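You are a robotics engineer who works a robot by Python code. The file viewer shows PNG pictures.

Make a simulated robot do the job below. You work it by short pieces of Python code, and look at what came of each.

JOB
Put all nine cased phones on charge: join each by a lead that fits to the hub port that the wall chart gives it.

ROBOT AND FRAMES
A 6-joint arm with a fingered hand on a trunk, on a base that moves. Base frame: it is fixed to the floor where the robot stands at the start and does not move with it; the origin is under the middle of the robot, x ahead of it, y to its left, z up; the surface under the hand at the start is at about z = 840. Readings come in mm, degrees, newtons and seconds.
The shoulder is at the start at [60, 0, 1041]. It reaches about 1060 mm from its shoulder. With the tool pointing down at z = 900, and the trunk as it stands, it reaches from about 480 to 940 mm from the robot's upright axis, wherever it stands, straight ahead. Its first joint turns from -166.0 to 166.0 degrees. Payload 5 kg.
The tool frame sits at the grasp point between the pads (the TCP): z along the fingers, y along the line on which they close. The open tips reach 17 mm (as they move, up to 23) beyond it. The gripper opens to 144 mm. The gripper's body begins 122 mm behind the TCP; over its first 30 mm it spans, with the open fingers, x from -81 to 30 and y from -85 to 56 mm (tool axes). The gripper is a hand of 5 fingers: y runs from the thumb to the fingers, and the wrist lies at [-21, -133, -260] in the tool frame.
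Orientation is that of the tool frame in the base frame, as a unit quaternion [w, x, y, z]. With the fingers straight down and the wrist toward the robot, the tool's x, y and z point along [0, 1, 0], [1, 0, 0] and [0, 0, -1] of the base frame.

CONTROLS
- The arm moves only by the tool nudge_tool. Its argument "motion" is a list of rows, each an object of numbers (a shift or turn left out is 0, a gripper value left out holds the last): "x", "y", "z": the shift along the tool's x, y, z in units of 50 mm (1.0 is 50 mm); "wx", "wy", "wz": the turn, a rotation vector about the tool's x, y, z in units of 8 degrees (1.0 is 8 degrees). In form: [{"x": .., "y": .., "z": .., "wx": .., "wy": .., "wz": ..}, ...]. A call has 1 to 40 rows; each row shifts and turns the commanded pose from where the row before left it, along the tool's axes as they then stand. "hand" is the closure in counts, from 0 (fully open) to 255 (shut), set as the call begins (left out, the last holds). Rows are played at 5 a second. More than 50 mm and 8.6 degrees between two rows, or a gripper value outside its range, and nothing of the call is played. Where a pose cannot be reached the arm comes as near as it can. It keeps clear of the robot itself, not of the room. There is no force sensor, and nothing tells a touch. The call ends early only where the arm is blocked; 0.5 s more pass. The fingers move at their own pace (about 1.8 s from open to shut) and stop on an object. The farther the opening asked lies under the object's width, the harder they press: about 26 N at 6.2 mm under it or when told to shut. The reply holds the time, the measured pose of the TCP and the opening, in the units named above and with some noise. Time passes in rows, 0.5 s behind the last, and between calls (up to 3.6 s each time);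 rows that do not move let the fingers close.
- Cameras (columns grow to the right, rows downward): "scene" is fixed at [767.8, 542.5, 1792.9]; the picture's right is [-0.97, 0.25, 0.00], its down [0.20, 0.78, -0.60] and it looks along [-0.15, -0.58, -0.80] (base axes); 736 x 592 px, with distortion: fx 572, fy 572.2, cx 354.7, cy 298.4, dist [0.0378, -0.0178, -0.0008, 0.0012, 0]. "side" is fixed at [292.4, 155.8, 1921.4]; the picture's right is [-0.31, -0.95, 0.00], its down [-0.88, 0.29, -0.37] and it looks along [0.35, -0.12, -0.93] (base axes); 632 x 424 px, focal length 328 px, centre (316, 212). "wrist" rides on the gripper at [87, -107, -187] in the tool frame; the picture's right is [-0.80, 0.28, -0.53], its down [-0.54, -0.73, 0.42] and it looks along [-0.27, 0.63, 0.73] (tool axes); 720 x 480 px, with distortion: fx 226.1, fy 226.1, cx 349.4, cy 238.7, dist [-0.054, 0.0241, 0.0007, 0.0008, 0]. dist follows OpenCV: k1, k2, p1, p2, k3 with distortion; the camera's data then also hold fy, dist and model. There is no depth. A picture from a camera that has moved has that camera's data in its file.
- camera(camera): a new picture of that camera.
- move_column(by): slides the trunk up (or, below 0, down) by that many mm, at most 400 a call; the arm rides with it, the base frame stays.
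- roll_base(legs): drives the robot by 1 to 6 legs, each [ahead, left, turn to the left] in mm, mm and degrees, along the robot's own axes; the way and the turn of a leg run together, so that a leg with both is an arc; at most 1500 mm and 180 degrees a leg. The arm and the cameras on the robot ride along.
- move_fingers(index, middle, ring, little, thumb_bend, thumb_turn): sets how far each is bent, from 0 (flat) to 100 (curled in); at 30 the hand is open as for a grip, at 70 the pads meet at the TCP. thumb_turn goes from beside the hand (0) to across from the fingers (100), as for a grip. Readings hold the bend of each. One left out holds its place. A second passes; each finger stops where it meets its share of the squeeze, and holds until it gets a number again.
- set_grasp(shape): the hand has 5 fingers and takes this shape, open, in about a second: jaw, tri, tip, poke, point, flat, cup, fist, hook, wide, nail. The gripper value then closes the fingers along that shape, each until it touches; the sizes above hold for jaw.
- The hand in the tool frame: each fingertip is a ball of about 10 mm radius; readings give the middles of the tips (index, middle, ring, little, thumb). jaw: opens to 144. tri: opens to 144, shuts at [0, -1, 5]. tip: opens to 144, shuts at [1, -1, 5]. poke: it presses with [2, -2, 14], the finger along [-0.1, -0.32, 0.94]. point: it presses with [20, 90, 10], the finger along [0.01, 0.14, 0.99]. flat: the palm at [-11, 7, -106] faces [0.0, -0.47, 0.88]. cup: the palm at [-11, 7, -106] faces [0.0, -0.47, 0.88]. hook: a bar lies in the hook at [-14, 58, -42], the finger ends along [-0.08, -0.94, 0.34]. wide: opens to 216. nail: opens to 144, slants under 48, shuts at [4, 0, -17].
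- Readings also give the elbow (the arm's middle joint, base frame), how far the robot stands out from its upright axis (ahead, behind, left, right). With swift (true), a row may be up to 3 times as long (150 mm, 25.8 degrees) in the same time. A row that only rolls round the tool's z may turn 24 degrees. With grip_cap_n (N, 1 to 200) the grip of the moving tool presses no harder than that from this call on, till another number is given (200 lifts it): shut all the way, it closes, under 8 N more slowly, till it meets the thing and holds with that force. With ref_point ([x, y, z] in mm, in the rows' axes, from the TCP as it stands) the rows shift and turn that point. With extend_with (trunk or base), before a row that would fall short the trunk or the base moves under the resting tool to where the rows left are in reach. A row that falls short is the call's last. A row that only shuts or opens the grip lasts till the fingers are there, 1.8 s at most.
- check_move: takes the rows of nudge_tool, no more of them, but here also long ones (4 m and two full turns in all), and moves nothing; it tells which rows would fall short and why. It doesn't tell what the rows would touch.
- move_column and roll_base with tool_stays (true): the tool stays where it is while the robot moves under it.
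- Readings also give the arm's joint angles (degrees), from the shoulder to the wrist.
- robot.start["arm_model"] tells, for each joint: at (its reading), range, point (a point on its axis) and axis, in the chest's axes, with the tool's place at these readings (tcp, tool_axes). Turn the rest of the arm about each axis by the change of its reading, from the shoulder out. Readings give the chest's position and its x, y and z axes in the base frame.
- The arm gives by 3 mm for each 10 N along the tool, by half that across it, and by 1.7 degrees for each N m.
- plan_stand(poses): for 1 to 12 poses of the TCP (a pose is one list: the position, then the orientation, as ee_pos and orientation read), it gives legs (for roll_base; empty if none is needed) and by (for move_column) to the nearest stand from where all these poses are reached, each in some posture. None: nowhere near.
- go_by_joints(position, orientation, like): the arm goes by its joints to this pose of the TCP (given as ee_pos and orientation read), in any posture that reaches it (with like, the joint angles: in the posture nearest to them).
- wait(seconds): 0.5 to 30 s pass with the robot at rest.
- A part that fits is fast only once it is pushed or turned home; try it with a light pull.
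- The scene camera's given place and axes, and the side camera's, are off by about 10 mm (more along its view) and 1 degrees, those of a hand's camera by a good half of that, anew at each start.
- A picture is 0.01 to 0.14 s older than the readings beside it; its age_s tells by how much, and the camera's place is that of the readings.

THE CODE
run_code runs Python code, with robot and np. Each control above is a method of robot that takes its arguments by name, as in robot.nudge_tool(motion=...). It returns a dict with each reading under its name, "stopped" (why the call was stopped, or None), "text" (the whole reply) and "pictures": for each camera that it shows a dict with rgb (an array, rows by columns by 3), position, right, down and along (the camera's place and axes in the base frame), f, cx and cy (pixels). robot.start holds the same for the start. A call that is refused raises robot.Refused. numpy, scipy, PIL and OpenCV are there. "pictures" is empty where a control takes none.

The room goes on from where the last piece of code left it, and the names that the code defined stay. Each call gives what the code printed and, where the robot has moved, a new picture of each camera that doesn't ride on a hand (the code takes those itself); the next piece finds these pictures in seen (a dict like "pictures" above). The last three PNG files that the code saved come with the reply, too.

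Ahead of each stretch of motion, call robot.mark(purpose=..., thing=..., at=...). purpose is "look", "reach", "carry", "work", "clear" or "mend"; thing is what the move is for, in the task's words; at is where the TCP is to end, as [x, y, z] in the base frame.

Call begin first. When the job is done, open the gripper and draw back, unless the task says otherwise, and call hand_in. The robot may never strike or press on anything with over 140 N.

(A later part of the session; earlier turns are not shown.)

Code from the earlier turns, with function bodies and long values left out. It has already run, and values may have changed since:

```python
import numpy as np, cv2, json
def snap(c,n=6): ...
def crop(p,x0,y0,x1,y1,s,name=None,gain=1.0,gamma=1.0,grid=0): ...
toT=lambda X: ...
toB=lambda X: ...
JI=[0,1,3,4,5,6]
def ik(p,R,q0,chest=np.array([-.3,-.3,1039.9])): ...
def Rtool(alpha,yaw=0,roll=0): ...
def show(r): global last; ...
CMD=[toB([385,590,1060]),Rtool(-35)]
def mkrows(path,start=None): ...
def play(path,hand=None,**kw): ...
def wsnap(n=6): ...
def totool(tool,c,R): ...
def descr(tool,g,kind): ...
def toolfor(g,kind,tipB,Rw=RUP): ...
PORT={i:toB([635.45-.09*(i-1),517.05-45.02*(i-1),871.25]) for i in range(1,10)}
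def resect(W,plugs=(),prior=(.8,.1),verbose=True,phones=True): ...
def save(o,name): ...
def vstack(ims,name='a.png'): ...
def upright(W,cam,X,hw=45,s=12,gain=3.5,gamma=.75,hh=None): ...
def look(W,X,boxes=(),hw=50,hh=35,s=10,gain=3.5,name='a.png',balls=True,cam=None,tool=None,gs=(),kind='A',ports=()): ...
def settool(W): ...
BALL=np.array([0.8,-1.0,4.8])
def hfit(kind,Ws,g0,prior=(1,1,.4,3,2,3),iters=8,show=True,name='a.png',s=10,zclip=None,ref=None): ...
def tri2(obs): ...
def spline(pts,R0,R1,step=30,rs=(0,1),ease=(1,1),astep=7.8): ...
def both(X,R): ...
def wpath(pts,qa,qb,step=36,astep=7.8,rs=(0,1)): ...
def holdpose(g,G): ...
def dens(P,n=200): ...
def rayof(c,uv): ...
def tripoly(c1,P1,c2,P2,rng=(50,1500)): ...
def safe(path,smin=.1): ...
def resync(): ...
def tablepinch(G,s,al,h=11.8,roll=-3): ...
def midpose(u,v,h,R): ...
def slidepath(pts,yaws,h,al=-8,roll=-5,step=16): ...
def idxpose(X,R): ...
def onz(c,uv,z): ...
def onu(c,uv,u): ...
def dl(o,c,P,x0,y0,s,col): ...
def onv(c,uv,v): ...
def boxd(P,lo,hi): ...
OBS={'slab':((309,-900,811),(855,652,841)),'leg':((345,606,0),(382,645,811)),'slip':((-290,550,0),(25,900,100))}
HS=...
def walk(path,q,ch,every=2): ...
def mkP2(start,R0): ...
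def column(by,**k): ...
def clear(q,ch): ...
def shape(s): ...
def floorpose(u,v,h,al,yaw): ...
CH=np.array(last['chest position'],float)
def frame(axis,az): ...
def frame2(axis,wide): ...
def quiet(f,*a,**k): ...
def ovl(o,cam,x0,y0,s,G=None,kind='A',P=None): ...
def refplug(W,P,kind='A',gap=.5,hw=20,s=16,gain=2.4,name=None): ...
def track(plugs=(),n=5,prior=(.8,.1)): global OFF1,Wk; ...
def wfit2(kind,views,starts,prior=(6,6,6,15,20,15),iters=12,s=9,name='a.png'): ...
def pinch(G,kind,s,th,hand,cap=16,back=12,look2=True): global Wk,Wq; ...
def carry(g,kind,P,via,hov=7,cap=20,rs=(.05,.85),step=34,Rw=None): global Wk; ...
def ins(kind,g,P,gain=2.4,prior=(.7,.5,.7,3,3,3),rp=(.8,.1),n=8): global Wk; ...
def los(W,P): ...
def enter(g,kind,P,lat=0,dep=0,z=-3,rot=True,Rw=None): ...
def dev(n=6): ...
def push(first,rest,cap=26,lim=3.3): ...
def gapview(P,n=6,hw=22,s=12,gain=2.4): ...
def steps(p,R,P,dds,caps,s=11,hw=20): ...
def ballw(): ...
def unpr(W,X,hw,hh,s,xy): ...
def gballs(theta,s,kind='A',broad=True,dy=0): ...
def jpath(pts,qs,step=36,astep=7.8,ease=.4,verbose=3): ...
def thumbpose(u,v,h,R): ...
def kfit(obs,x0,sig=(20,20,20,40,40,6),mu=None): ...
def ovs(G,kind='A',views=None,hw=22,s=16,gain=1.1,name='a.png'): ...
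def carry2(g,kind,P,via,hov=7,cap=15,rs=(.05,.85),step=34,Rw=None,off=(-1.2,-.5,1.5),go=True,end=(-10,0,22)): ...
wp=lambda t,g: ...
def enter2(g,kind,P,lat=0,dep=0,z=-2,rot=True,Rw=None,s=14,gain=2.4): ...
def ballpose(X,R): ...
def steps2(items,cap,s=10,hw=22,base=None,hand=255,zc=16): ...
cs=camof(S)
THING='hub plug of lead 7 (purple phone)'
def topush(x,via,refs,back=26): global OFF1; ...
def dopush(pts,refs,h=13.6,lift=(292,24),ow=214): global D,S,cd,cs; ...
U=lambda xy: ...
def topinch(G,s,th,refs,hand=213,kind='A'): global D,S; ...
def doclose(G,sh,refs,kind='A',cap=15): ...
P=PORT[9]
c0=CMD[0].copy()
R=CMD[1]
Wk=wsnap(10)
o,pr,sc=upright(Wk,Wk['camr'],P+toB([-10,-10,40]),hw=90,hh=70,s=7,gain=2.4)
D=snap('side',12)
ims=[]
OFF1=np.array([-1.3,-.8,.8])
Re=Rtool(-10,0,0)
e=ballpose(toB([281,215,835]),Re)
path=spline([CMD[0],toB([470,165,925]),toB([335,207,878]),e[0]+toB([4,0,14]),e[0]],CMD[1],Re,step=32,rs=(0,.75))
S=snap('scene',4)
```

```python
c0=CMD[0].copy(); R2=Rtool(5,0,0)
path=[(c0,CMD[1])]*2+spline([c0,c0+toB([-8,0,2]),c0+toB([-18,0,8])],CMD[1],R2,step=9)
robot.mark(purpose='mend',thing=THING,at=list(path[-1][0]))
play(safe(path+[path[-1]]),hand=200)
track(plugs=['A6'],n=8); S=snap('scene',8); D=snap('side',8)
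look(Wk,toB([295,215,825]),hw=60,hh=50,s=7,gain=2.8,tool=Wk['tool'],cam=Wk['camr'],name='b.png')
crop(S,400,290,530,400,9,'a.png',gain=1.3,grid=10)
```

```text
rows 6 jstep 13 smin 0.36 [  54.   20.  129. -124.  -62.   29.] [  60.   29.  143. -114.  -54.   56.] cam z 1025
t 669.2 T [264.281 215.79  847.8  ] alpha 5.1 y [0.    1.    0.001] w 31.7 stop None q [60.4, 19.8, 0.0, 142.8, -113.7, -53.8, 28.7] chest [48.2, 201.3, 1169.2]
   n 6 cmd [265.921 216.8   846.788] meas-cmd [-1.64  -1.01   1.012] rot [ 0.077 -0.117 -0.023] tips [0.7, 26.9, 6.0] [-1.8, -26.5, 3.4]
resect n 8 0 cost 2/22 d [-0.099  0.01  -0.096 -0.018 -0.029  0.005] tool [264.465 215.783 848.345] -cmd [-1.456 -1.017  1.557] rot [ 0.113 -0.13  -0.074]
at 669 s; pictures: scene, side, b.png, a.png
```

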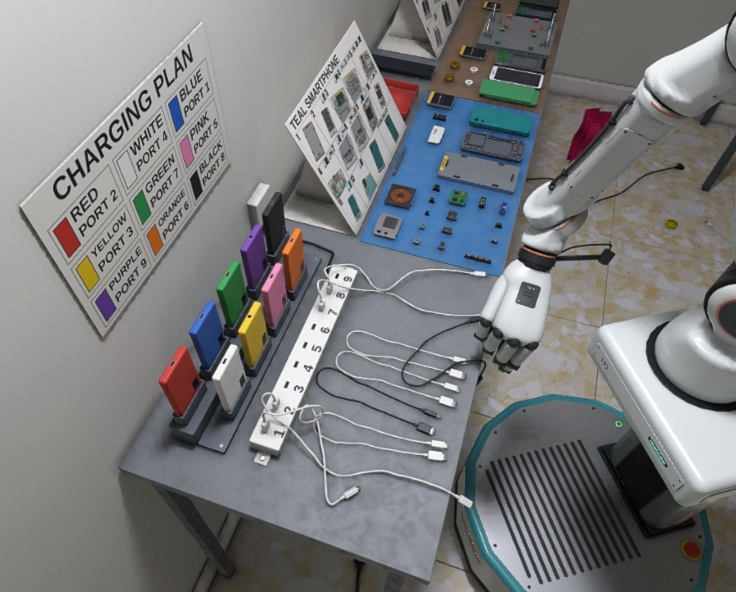

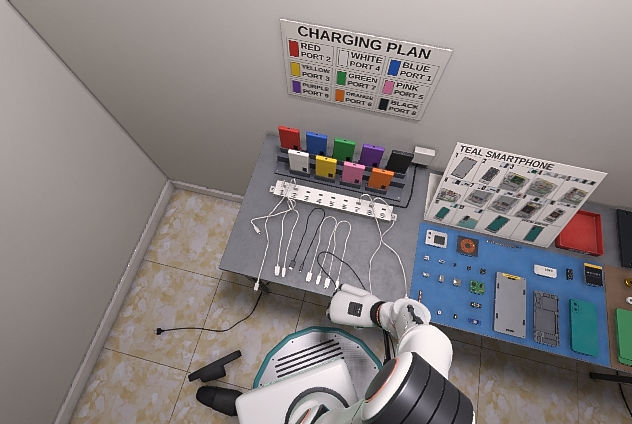

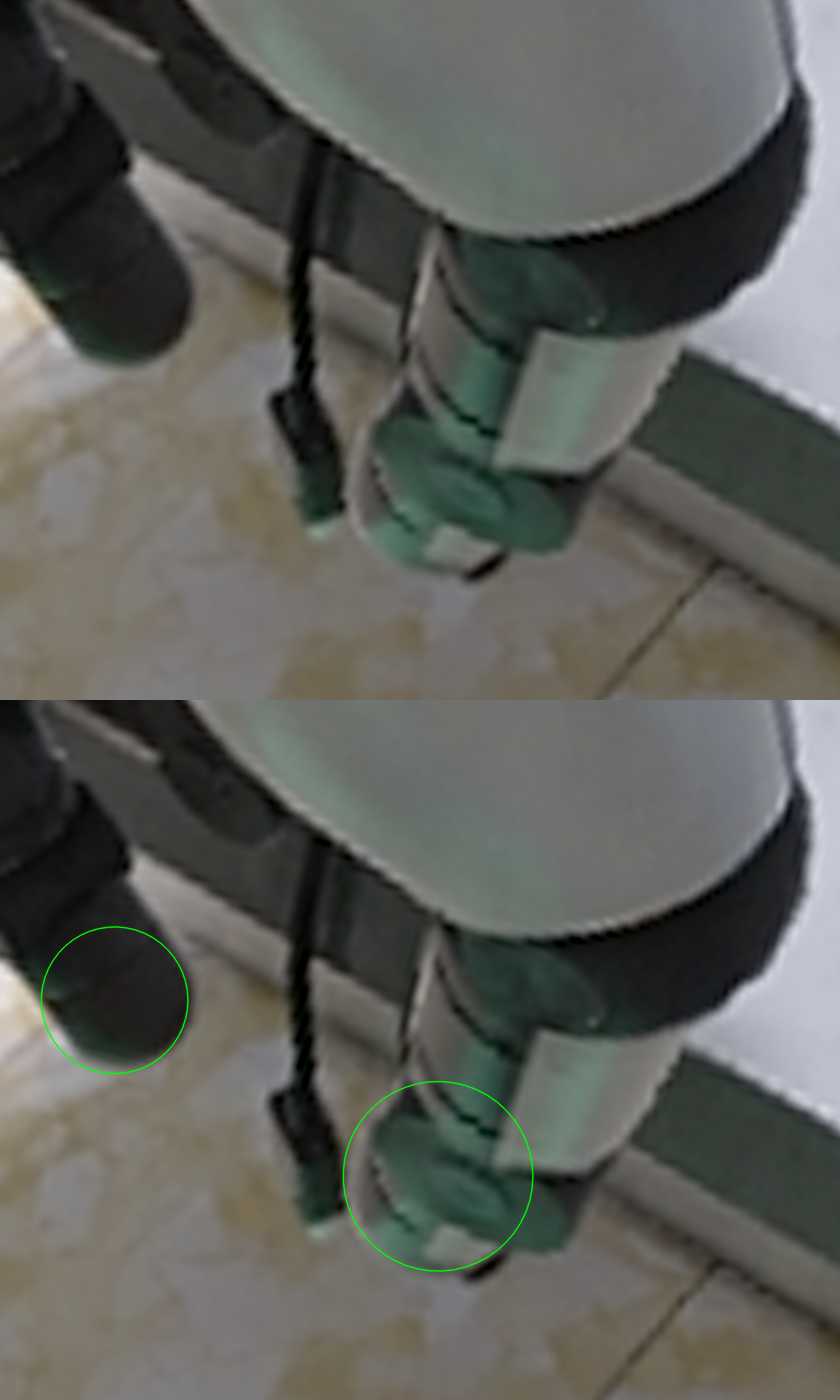

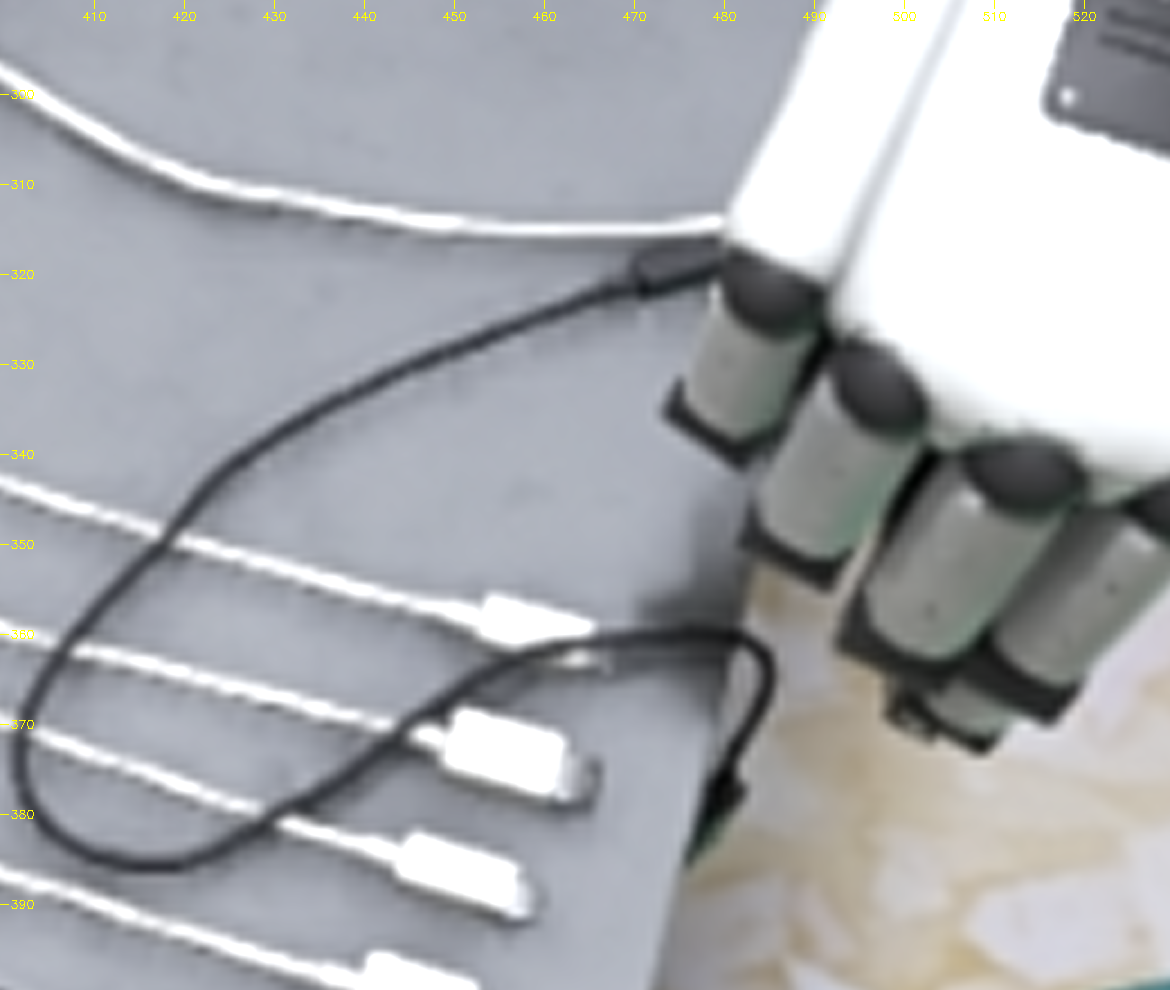

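```python
X=toB([295,215,825]); c=Wk['camr']; U=lambda xy:np.ravel(unpr(Wk,X,60,50,7,xy))
rear=tri2([(c,U((303,408))),(cs,(480.2,376.8))]); tip=tri2([(c,U((320,532))),(cs,(476.2,385.5))]); print(rear,tip)
print('cam',toT(c.pos), toT(rear[0]@np.eye(3))*0, np.degrees(np.arctan2(*(rear[0]-toT(c.pos))[1::-1])))
ax=rear[0]-tip[0]; print(np.linalg.norm(ax)); ax/=np.linalg.norm(ax)
c0=toB(rear[0]-ax*12)
GA=wfit2('A',[(Wk,c),(S,cs)],[(c0,frame(ax,az)) for az in (30,60)],prior=(3,3,3,25,8,8))
print(toT(GA[1].T).round(2))
look(Wk,c0,hw=25,hh=25,s=14,gain=3.2,gs=[totool(Wk['tool'],*GA)],tool=Wk['tool'],cam=c,name='b.png')
```

```text
(array([299.435, 243.892, 785.996]), [array([-0.2, -0.2]), array([-0.1, -0.1])]) (array([301.106, 243.876, 749.183]), [array([-0.3, -0.3]), array([-0.2, -0.2])])
cam [ 156.65   103.717 1024.917] [0. 0. 0.] 44.47169896955896
36.850131539912475
  fit c [300.4 243.5 777. ] psi,yaw,roll [  79.5   99.6 -140.6] cost 3.20
  fit c [301.9 245.4 771. ] psi,yaw,roll [  83.6 -137.8  107.3] cost 2.13
[[-0.08 -0.08  0.99]
 [ 0.5   0.86  0.11]
 [-0.86  0.51 -0.03]]
at 669 s; pictures: a.png, b.png
```

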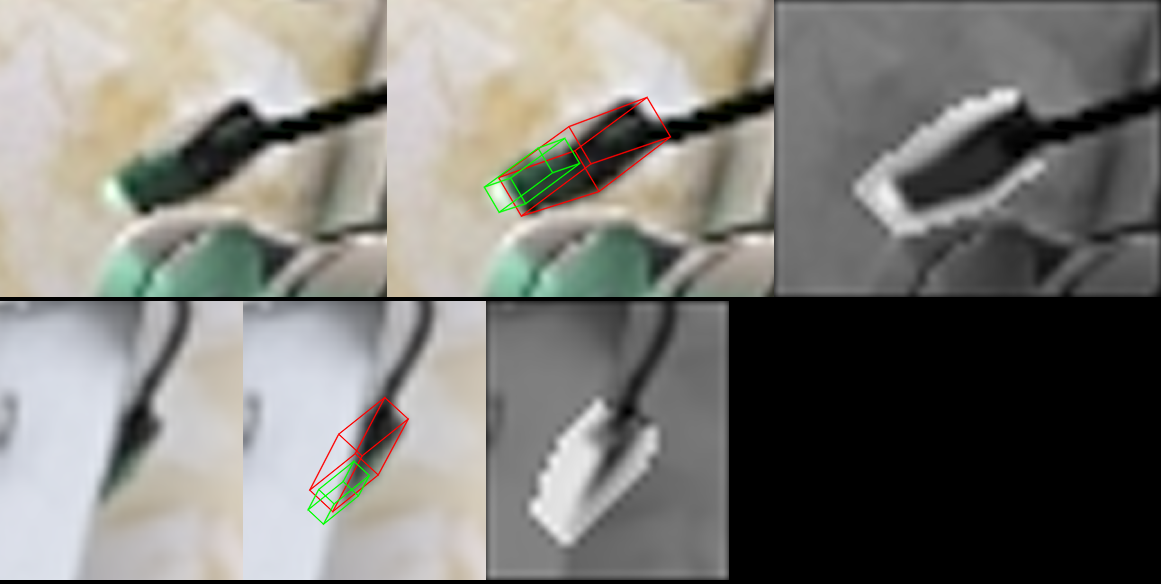

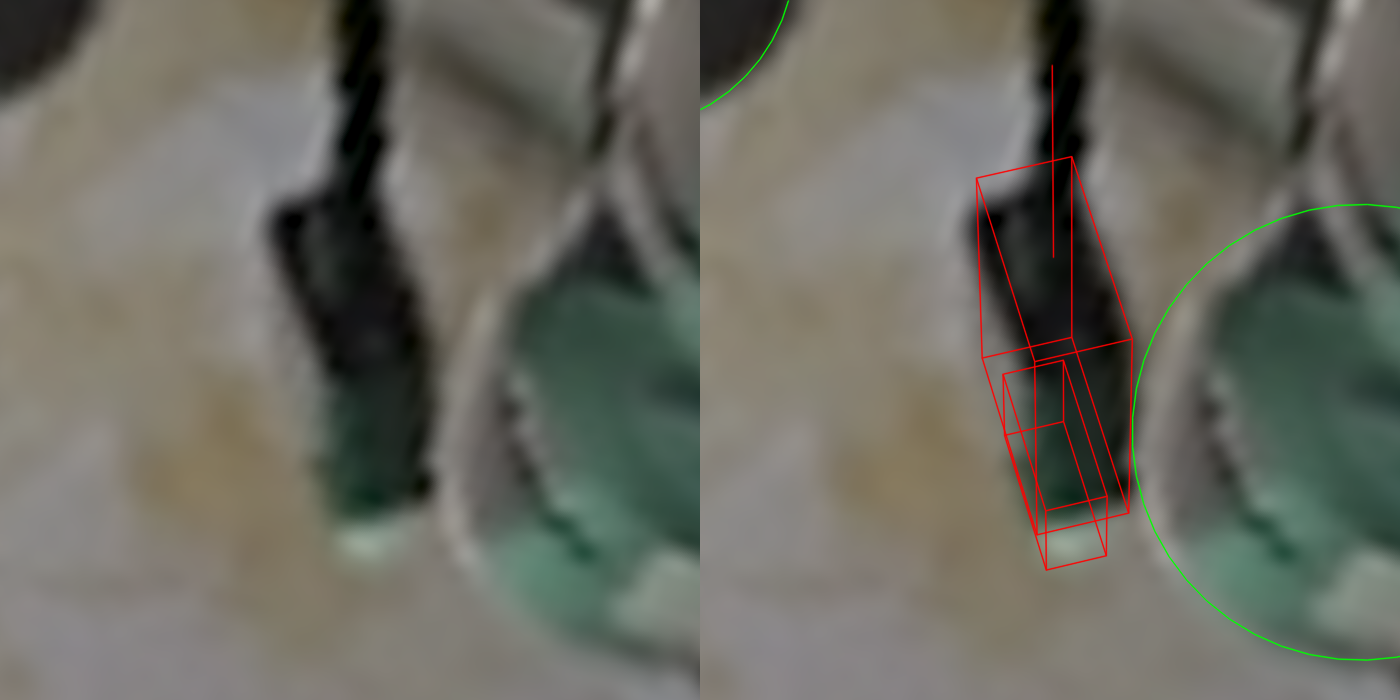

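```python
b=GA[0]+GA[1][:,0]*3
q0=np.array(last['joint angles'],float)
for yw in (25,32,40):
  for al in (35,42,48):
    for ro in (0,-10):
        R=Rtool(al,yw,ro); p=b-R@BALL-toB(OFF1)
        q,e,s=ik(p,R,q0,CH)
        d=[boxd(toT(p+R@(np.array(h,float)+[0,np.sign(h[1])*(5 if h[2]>-70 and h[0]>=0 else 0),0]))[None],*OBS['slab'])[0]-r for h,r in HS]
        print(yw,al,ro,q[JI].round(),'s%.2f'%s,'slab %.0f'%min(d),HS[int(np.argmin(d))][0])
```

```text
25 35 0 [ 65.  40. 139. -95. -58. -33.] s0.33 slab -8 (0, -50, -60)
25 35 -10 [ 60.  36. 146. -85. -48. -48.] s0.25 slab -4 (0, -35, -25)
25 42 0 [ 70.  44. 139. -91. -61. -44.] s0.34 slab -2 (0, -50, -60)
25 42 -10 [ 66.  39. 146. -81. -53. -59.] s0.27 slab -1 (0, -35, -25)
25 48 0 [ 74.  47. 139. -89. -65. -51.] s0.36 slab 2 (0, -50, -60)
25 48 -10 [ 70.  43. 145. -80. -58. -67.] s0.29 slab 2 (0, -35, -25)
32 35 0 [  64.   41.  136. -103.  -59.  -30.] s0.35 slab -16 (0, -50, -60)
32 35 -10 [ 60.  36. 143. -94. -49. -44.] s0.27 slab -10 (0, -50, -60)
32 42 0 [ 69.  44. 136. -99. -63. -39.] s0.36 slab -11 (0, -50, -60)
32 42 -10 [ 66.  40. 143. -91. -53. -54.] s0.29 slab -6 (0, -50, -60)
32 48 0 [ 72.  48. 135. -97. -66. -47.] s0.38 slab -6 (0, -50, -60)
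32 48 -10 [ 70.  43. 142. -89. -58. -62.] s0.31 slab -2 (0, -50, -60)
40 35 0 [  63.   42.  132. -110.  -62.  -26.] s0.38 slab -24 (0, -50, -60)
40 35 -10 [  60.   37.  139. -104.  -50.  -40.] s0.30 slab -18 (0, -50, -60)
40 42 0 [  67.   45.  132. -107.  -65.  -35.] s0.38 slab -20 (0, -50, -60)
40 42 -10 [  65.   40.  139. -101.  -55.  -50.] s0.32 slab -14 (0, -50, -60)
40 48 0 [  70.   48.  131. -105.  -68.  -42.] s0.40 slab -16 (0, -50, -60)
40 48 -10 [ 69.  44. 138. -99. -59. -57.] s0.34 slab -11 (0, -50, -60)
at 669 s; pictures: none, as the robot has not moved
```

```python
R=Rtool(48,30,-7); b=GA[0]+GA[1][:,0]*3; p=b-R@BALL-toB(OFF1)+R[:,1]*3
print(toT(p),toT(R.T).round(2))
path=spline([CMD[0],toB([266,218,815]),p-R[:,2]*32,p-R[:,2]*7],CMD[1],R,step=18,rs=(0,.85))
walk(path,last['joint angles'],CH,2)
robot.mark(purpose='mend',thing=THING,at=list(p))
play(safe(path+[path[-1]]),hand=200)
W1=Wk; track(n=8); S=snap('scene',8)
look(Wk,GA[0],hw=35,hh=35,s=9,gain=3.2,gs=[totool(Wk['tool'],*GA)],tool=Wk['tool'],cam=Wk['camr'],name='b.png')
```

```text
[298.311 248.514 775.761] [[-0.53 -0.41 -0.74]
 [-0.5   0.86 -0.12]
 [ 0.68  0.3  -0.66]]
   0 [266. 216. 843.] [  61.   21.  143. -113.  -53.   25.] e0.00 s0.35 st4 {'slab': 29}
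   2 [265. 215. 829.] [  64.   23.  145. -108.  -53.    8.] e0.00 s0.33 st10 {'slab': 29}
   4 [266. 219. 813.] [  68.   28.  146. -102.  -53.  -17.] e0.00 s0.31 st13 {'slab': 28}
   6 [272. 233. 802.] [ 72.  34. 147. -96. -56. -41.] e0.00 s0.31 st11 {'slab': 23}
   8 [282. 243. 792.] [ 73.  40. 144. -93. -59. -56.] e0.00 s0.32 st6 {'slab': 13}
   10 [291. 246. 783.] [ 72.  43. 143. -91. -60. -58.] e0.00 s0.32 st1 {'slab': 5}
   11 [294. 246. 780.] [ 72.  44. 142. -90. -60. -59.] e0.00 s0.32 st1 {'slab': 4}
  min {'slab': 4, 'leg': 313, 'slip': 766, 'hub': 267, 'ph': 364, 'wall': 519, 'ph2': 419, 'cords': 245, 'base': 468, 'floor': 775}
   rows 13 jstep 13 smin 0.31 [  61.   21.  142. -112.  -60.  -59.] [ 72.  44. 147. -89. -52.  24.] cam z 853
Traceback (most recent call last):
  File "code430", line 6, in <module>
    play(safe(path+[path[-1]]),hand=200)
         ~~~~^^^^^^^^^^^^^^^^^
  File "code235", line 10, in safe
    assert (Q[:,JI]>lim[JI,0]+2).all() and (Q[:,JI]<lim[JI,1]-2).all(),'limit'
           ^^^^^^^^^^^^^^^^^^^^^^^^^^^^^^^^^^^^^^^^^^^^^^^^^^^^^^^^^^^
AssertionError: limit
at 669 s; pictures: none, as the robot has not moved
```

```python
R=Rtool(48,30,-5); p=b-R@BALL-toB(OFF1)+R[:,1]*3
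path=spline([CMD[0],toB([272,218,812]),p-R[:,2]*26,p-R[:,2]*7],CMD[1],R,step=18,rs=(.05,.95))
walk(path,last['joint angles'],CH,0)
robot.mark(purpose='mend',thing=THING,at=list(p))
play(safe(path+[path[-1]]),hand=200)
W1=Wk; track(n=8); S=snap('scene',8)
look(Wk,GA[0],hw=35,hh=35,s=9,gain=3.2,gs=[totool(Wk['tool'],*GA)],tool=Wk['tool'],cam=Wk['camr'],name='b.png')
```

```text
min {'slab': 4, 'leg': 315, 'slip': 767, 'hub': 263, 'ph': 359, 'wall': 514, 'ph2': 414, 'cords': 242, 'base': 468, 'floor': 776}
   rows 13 jstep 12 smin 0.32 [  60.   21.  141. -113.  -61.  -56.] [ 72.  45. 145. -91. -52.  28.] cam z 850
Traceback (most recent call last):
  File "code431", line 5, in <module>
    play(safe(path+[path[-1]]),hand=200)
         ~~~~^^^^^^^^^^^^^^^^^
  File "code235", line 10, in safe
    assert (Q[:,JI]>lim[JI,0]+2).all() and (Q[:,JI]<lim[JI,1]-2).all(),'limit'
           ^^^^^^^^^^^^^^^^^^^^^^^^^^^^^^^^^^^^^^^^^^^^^^^^^^^^^^^^^^^
AssertionError: limit
at 669 s; pictures: none, as the robot has not moved
```

```python
pa=spline([CMD[0],toB([272,218,812]),p-R[:,2]*26,p-R[:,2]*7],CMD[1],R,step=18,rs=(.05,.95))
n=len(pa); path=[]
for i,(pp,_) in enumerate(pa):
    t=(i+1)/n; a=np.clip(t/.95,0,1); y=np.clip(t/.7,0,1); path.append((pp,Rtool(5+43*a,30*(.5*y+.5*(3*y*y-2*y**3)),-5*a*a)))
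walk(path,last['joint angles'],CH,0)
robot.mark(purpose='mend',thing=THING,at=list(p))
play(safe(path+[path[-1]]),hand=200)
W1=Wk; track(n=8); S=snap('scene',8)
look(Wk,GA[0],hw=35,hh=35,s=9,gain=3.2,gs=[totool(Wk['tool'],*GA)],tool=Wk['tool'],cam=Wk['camr'],name='b.png')
```

```text
min {'slab': 4, 'leg': 315, 'slip': 767, 'hub': 270, 'ph': 366, 'wall': 521, 'ph2': 421, 'cords': 246, 'base': 468, 'floor': 776}
   rows 13 jstep 8 smin 0.33 [  61.   20.  141. -111.  -61.  -56.] [ 71.  45. 145. -91. -52.  21.] cam z 850
t 672.0 T [292.692 246.071 781.9  ] alpha 45.5 y [-0.494  0.865 -0.085] w 31.7 stop None q [71.9, 44.4, 0.0, 141.0, -91.6, -61.5, -55.4] chest [48.2, 201.0, 1169.2]
   n 13 cmd [293.66  246.165 780.58 ] meas-cmd [-0.968 -0.094  1.32 ] rot [ 0.239 -0.132 -0.273] tips [0.7, 26.9, 6.0] [-1.8, -26.5, 3.4]
resect n 15 4 cost 23/130 d [-0.355  0.074  0.374  0.044  0.012  0.134] tool [293.939 244.627 781.559] -cmd [ 0.279 -1.538  0.98 ] rot [ 0.259  0.096 -0.176]
at 672 s; pictures: scene, side, b.png
```

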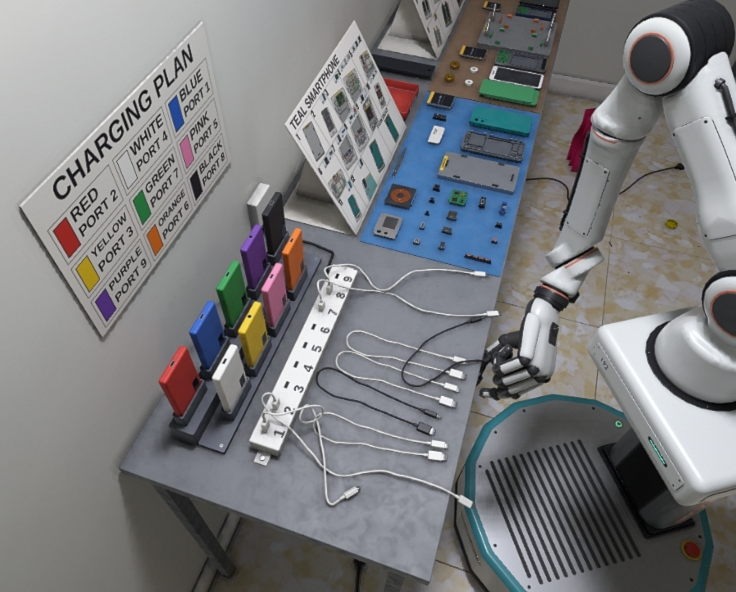

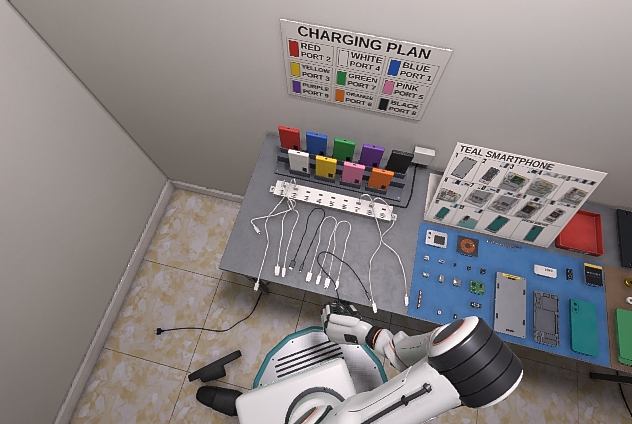

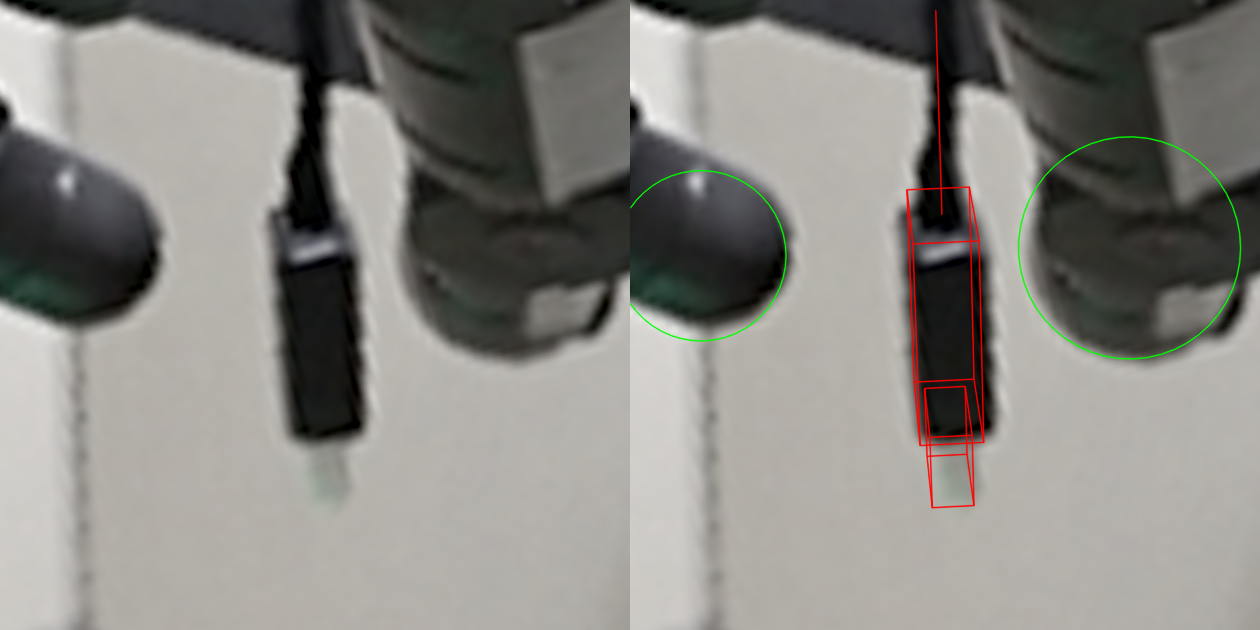

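```python
R=Rtool(48,31,-5); b=GA[0]+GA[1][:,0]*2.5; p=b-R@BALL-toB(OFF1)+R[:,1]*2
play(safe([((CMD[0]+p)/2,R),(p,R)]),hand=200)
play([(p,R)]*5,hand=255,grip_cap_n=10)
track(n=6)
look(Wk,GA[0],hw=35,hh=35,s=9,gain=3.2,tool=Wk['tool'],cam=Wk['camr'],name='b.png')
```

```text
rows 2 jstep 1 smin 0.34 [ 71.  45. 140. -92. -61. -56.] [ 71.  46. 140. -91. -61. -56.] cam z 846
t 672.7 T [296.95  249.062 776.3  ] alpha 45.0 y [-0.511  0.856 -0.08 ] w 31.7 stop None q [70.8, 45.3, 0.0, 139.9, -91.7, -61.6, -55.2] chest [48.3, 200.9, 1169.2]
   n 2 cmd [297.151 248.033 776.081] meas-cmd [-0.201  1.029  0.219] rot [ 0.353  0.176 -0.163] tips [0.7, 26.9, 6.0] [-1.8, -26.5, 3.4]
t 674.8 T [296.975 248.84  776.5  ] alpha 45.0 y [-0.511  0.856 -0.08 ] w 3.6 stop None q [70.8, 45.3, 0.0, 139.9, -91.7, -61.6, -55.2] chest [48.2, 200.9, 1169.2]
   n 5 cmd [297.151 248.033 776.081] meas-cmd [-0.176  0.807  0.419] rot [ 0.353  0.176 -0.163] tips [2.0, 9.8, 6.3] [0.5, -15.4, 4.0]
resect n 15 4 cost 19/119 d [-0.464  0.061  0.599 -0.022  0.039  0.075] tool [297.3   247.59  777.281] -cmd [ 0.149 -0.443  1.2  ] rot [ 0.24   0.168 -0.173]
at 675 s; pictures: scene, side, b.png
```

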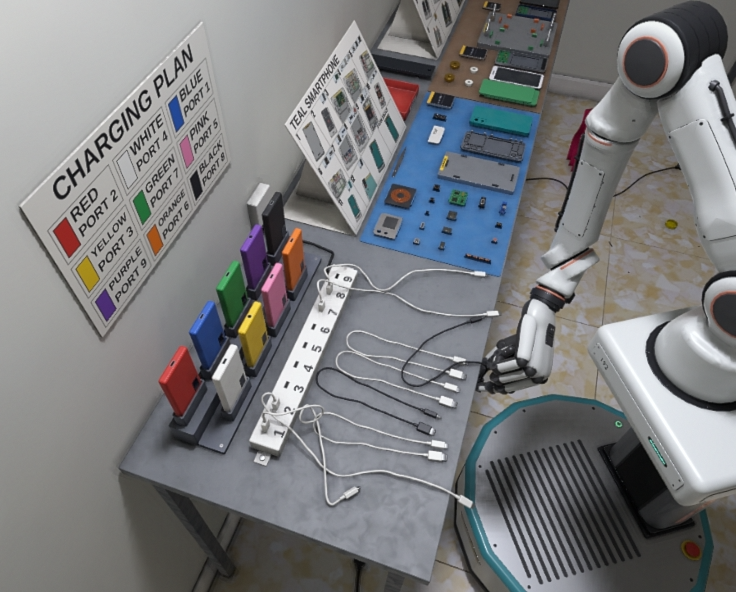

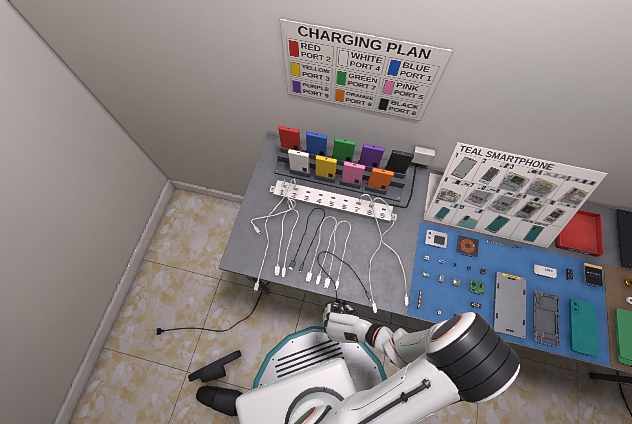

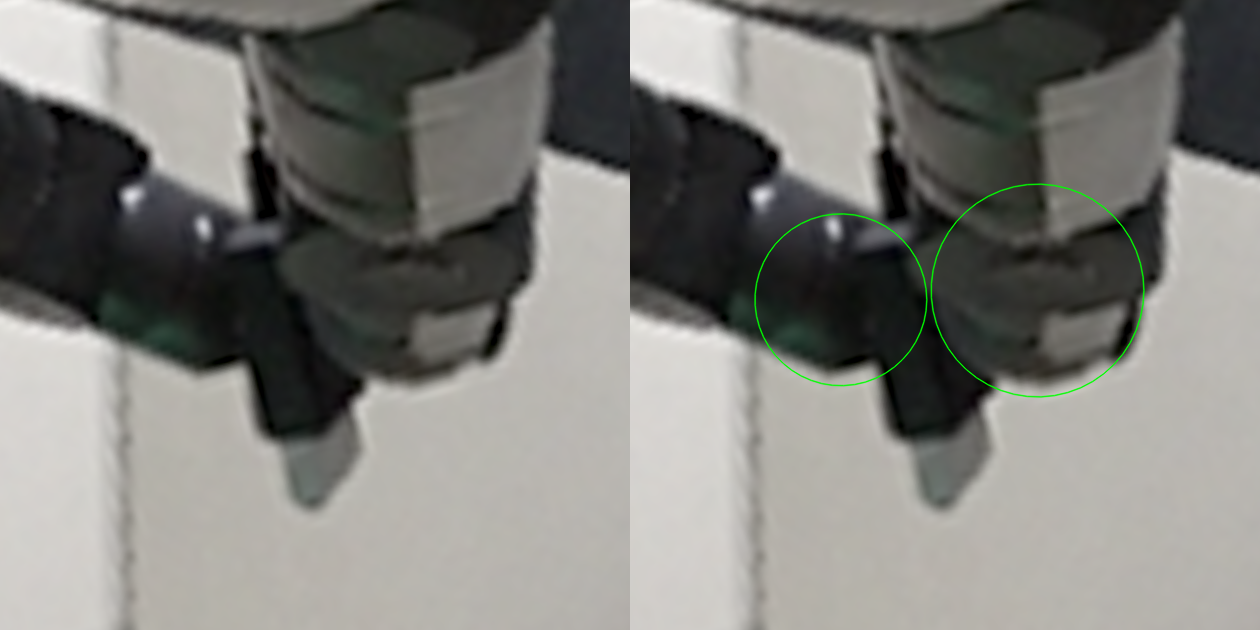

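```python
best=None
for dy in (-1.5,1.5):
    g0=gballs(43,14.5,dy=dy); g0=(g0[0]+np.array([0,.5,0]),g0[1])
    g=hfit('A',[Wk],g0,prior=(2,2,.8,4,4,8),s=12,iters=12,name='a%d.png'%(dy>0)); descr(Wk['tool'],g,'A'); print('theta',np.degrees(np.arctan2(-g[1][0,0],-g[1][2,0])))
    if dy<0: gA0=g
    else: gA1=g
```

```text
hfit d [ 0.093  2.278 -0.113  3.21  -1.876  1.325] cost 0.97 tip [17.402 -3.178 21.986] balls [  2.   -1.5 -11.3] [ 2.8 -0.1 14. ]
   centre [300.523 246.954 770.515] tip [304.108 245.322 749.99 ] axis [-17.2   7.8  98.2] wide [-82.9 -55.  -10.1]
theta 41.8046529540155
hfit d [ 0.306 -0.189  0.194  2.949 -2.306  1.95 ] cost 0.87 tip [17.466 -3.293 21.6  ] balls [  1.6  -2.  -11.6] [ 2.7 -0.7 13.7]
   centre [300.175 246.449 770.733] tip [303.875 245.069 750.21 ] axis [-17.7   6.6  98.2] wide [-82.9 -54.7 -11.3]
theta 41.17761153732031
at 675 s; pictures: a0.png, a1.png
```

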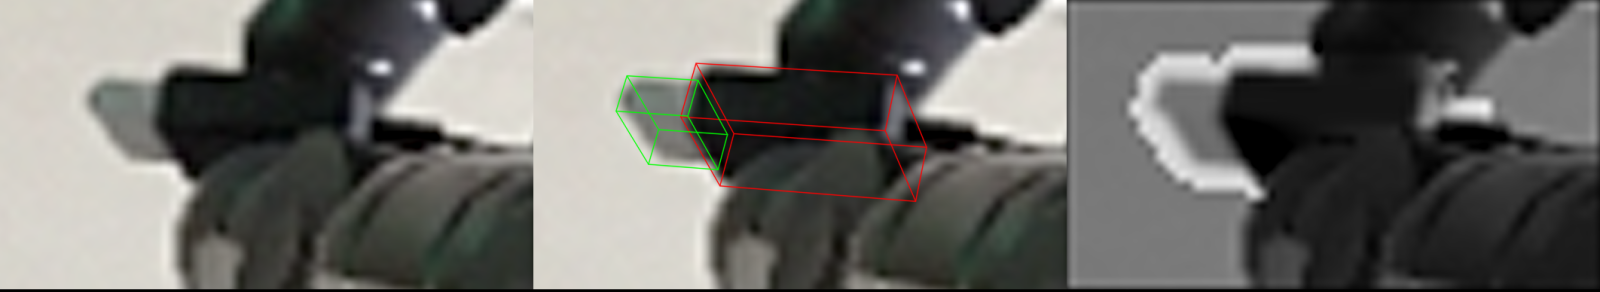

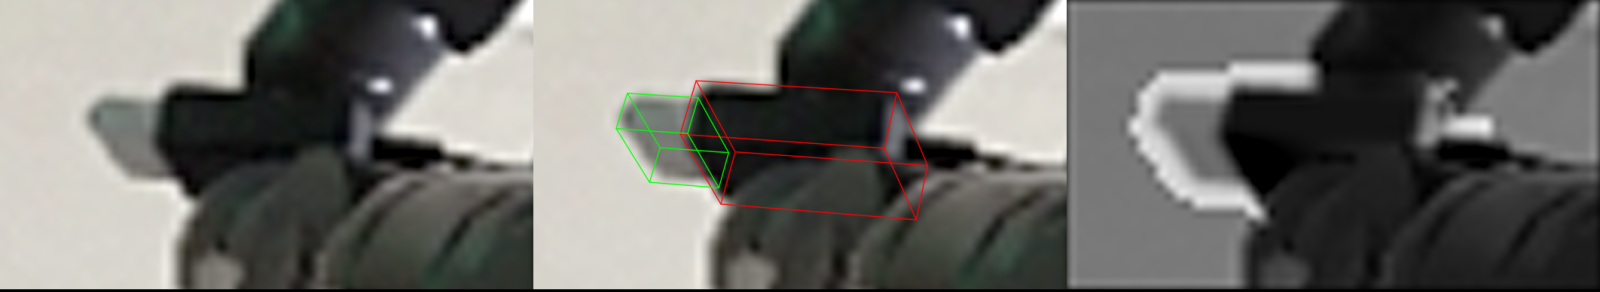

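```python
gA=gA1; P=PORT[9]
p,R=toolfor(gA,'A',P+[0,0,3.2]); p=p-toB([-1,0.5,1.2]); print(toT(p),toT(R.T).round(2))
qs0=ik(CMD[0],CMD[1],np.array(last['joint angles'],float),CH)[0]
X1,X2,X3=toB([281,243,803]),toB([283,236,852]),toB([325,215,908])
q1=ik(X1,Rtool(38,29,-2),qs0,CH)[0]; q2=ik(X2,Rtool(20,20),q1,CH)[0]; q3=ik(X3,Rtool(8,2),q2,CH)[0]
pe=p+toB([-1,-40,3]); qe=ik(pe,R,np.array([25,40,0,105,-107,43,78.]),CH)[0]; print(q1.round(),q2.round(),q3.round(),qe.round())
pts=[CMD[0],X1,X2,X3,toB([460,160,960]),pe+toB([-30,-6,42]),pe]
qs=[qs0[4:],q1[4:],q2[4:],q3[4:],[-122,-12,48],qe[4:]+[-1,-5,-4],qe[4:]]
path,QQ=jpath(pts,qs,verbose=2)
r=robot.check_move(motion=mkrows(path)); print(r['text'][:200])
```

```text
[637.212 157.413 901.164] [[ 0.07  0.75 -0.66]
 [ 1.   -0.04  0.07]
 [ 0.03 -0.66 -0.75]]
[  69.   35.    0.  143. -100.  -59.  -36.] [  60.   21.    0.  143. -112.  -58.    5.] [  57.   14.    0.  136. -116.  -63.   41.] [  28.   38.    0.  107. -116.   45.   75.]
   0 [290. 246. 786.] [ 71.  42. 141. -95. -60. -49.] z [ 0.63  0.31 -0.71] {'slab': 3}
   2 [280. 243. 806.] [  68.   34.  143. -101.  -59.  -34.] z [ 0.54  0.27 -0.8 ] {'slab': 11}
   4 [278. 240. 826.] [  65.   28.  143. -106.  -58.  -17.] z [ 0.44  0.21 -0.87] {'slab': 13}
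   6 [282. 237. 849.] [  60.   21.  143. -111.  -58.    3.] z [ 0.33  0.13 -0.94] {'slab': 14}
   8 [296. 229. 878.] [  58.   16.  141. -114.  -60.   24.] z [ 0.22  0.05 -0.98] {'slab': 25}
   10 [333. 212. 914.] [  57.   13.  135. -117.  -62.   42.] z [ 0.15 -0.01 -0.99] {'slab': 58}
   12 [378. 193. 938.] [  52.    5.  137. -119.  -47.   45.] z [ 0.26 -0.22 -0.94] {}
   14 [421. 176. 952.] [  46.    2.  139. -121.  -27.   46.] z [ 0.32 -0.4  -0.86] {}
   16 [471. 156. 962.] [  40.    5.  136. -122.   -8.   49.] z [ 0.31 -0.54 -0.78] {}
   18 [511. 140. 965.] [  36.   10.  132. -121.    6.   54.] z [ 0.25 -0.62 -0.74] {}
   20 [543. 128. 965.] [  33.   15.  128. -120.   19.   59.] z [ 0.18 -0.66 -0.73] {}
   22 [571. 119. 961.] [  31.   21.  123. -118.   29.   65.] z [ 0.12 -0.68 -0.73] {'ph': 69}
   24 [599. 112. 951.] [  30.   27.  117. -117.   38.   69.] z [ 0.07 -0.68 -0.73] {'hub': 65, 'ph': 36}
   26 [628. 114. 920.] [  28.   35.  110. -116.   44.   74.] z [ 0.03 -0.67 -0.75] {'slab': 65, 'hub': 35, 'ph': 5, 'ph2': 60}
   27 [636. 117. 904.] [  28.   38.  107. -116.   45.   75.] z [ 0.03 -0.66 -0.75] {'slab': 49, 'hub': 19, 'ph': -3, 'ph2': 51}
   n 28 J3 max 143 min {'slab': 3, 'hub': 19, 'ph': -3, 'wall': 151, 'ph2': 51, 'cords': 93}
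every row is in reach
fingertips at the last pose, as now bent (base frame): [[606.0, -255.0, 899.0], [616.0, -206.0, 972.0], [605.0, -211.0, 995.0], [600.0, -217.0, 1012.0], [585.0, -241.0, 900.0]]
at 675 s; pictures: scene, side
```

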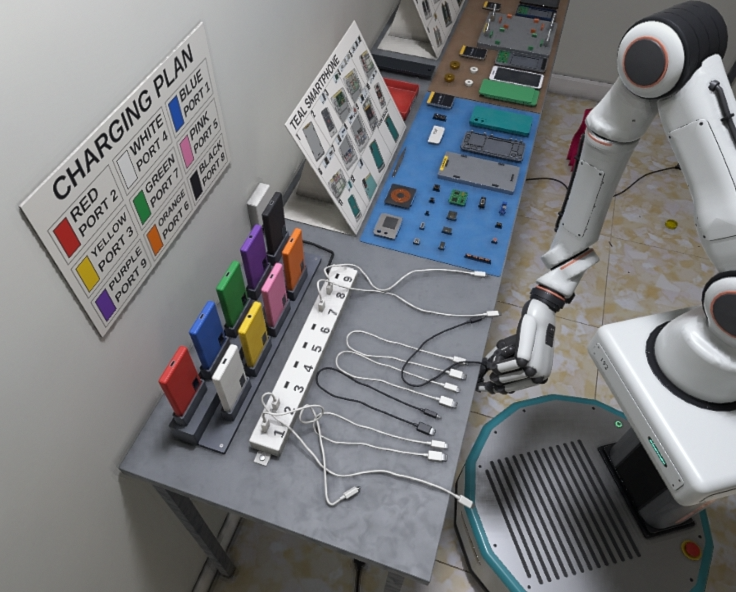

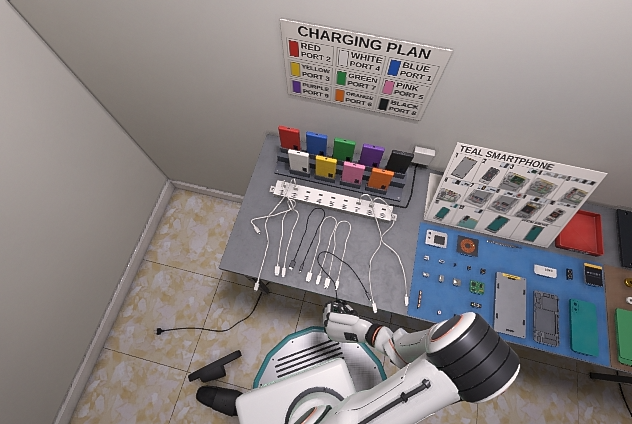

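```python
robot.mark(purpose='carry',thing=THING,at=list(pe))
play(path+[path[-1]],hand=255,grip_cap_n=12)
Wk=wsnap(8); resect(Wk)
gB=hfit('A',[Wk],gA,prior=(1,1,.8,3,3,4),s=12,iters=8); descr(Wk['tool'],gB,'A')
look(Wk,P+toB([0,-20,18]),hw=60,hh=40,s=9,gain=2.6,gs=[gB],tool=Wk['tool'],cam=Wk['camr'],ports=[P],name='b.png')
S=snap('scene',6); crop(S,280,200,520,400,5,'c.png',gain=1.1)
```

```text
t 681.0 T [636.33  118.883 903.1  ] alpha 2.0 y [ 0.997 -0.034  0.065] w 3.5 stop None q [27.4, 38.5, 0.0, 107.1, -115.5, 44.5, 74.4] chest [50.7, 201.4, 1168.8]
   n 29 cmd [636.212 117.413 904.164] meas-cmd [ 0.118  1.47  -1.064] rot [0.187 0.054 0.071] tips [2.0, 9.8, 6.3] [0.4, -15.2, 3.9]
resect n 6 4 cost 53/85 d [ 0.692 -0.991  0.002 -0.189 -0.035 -0.028] tool [636.718 118.151 903.393] -cmd [ 0.506  0.738 -0.772] rot [ 0.132  0.307 -0.046]
hfit d [-0.338  0.319 -0.042  0.133  0.198 -2.055] cost 1.42 tip [18.479 -3.383 21.138] balls [  2.1  -2.3 -11.5] [ 3.1 -0.9 13.6]
   centre [635.238 117.465 896.047] tip [635.054 118.263 875.163] axis [ 0.9 -3.8 99.9] wide [-0.1 99.9  3.8]
at 681 s; pictures: scene, side, a.png, b.png, c.png
```

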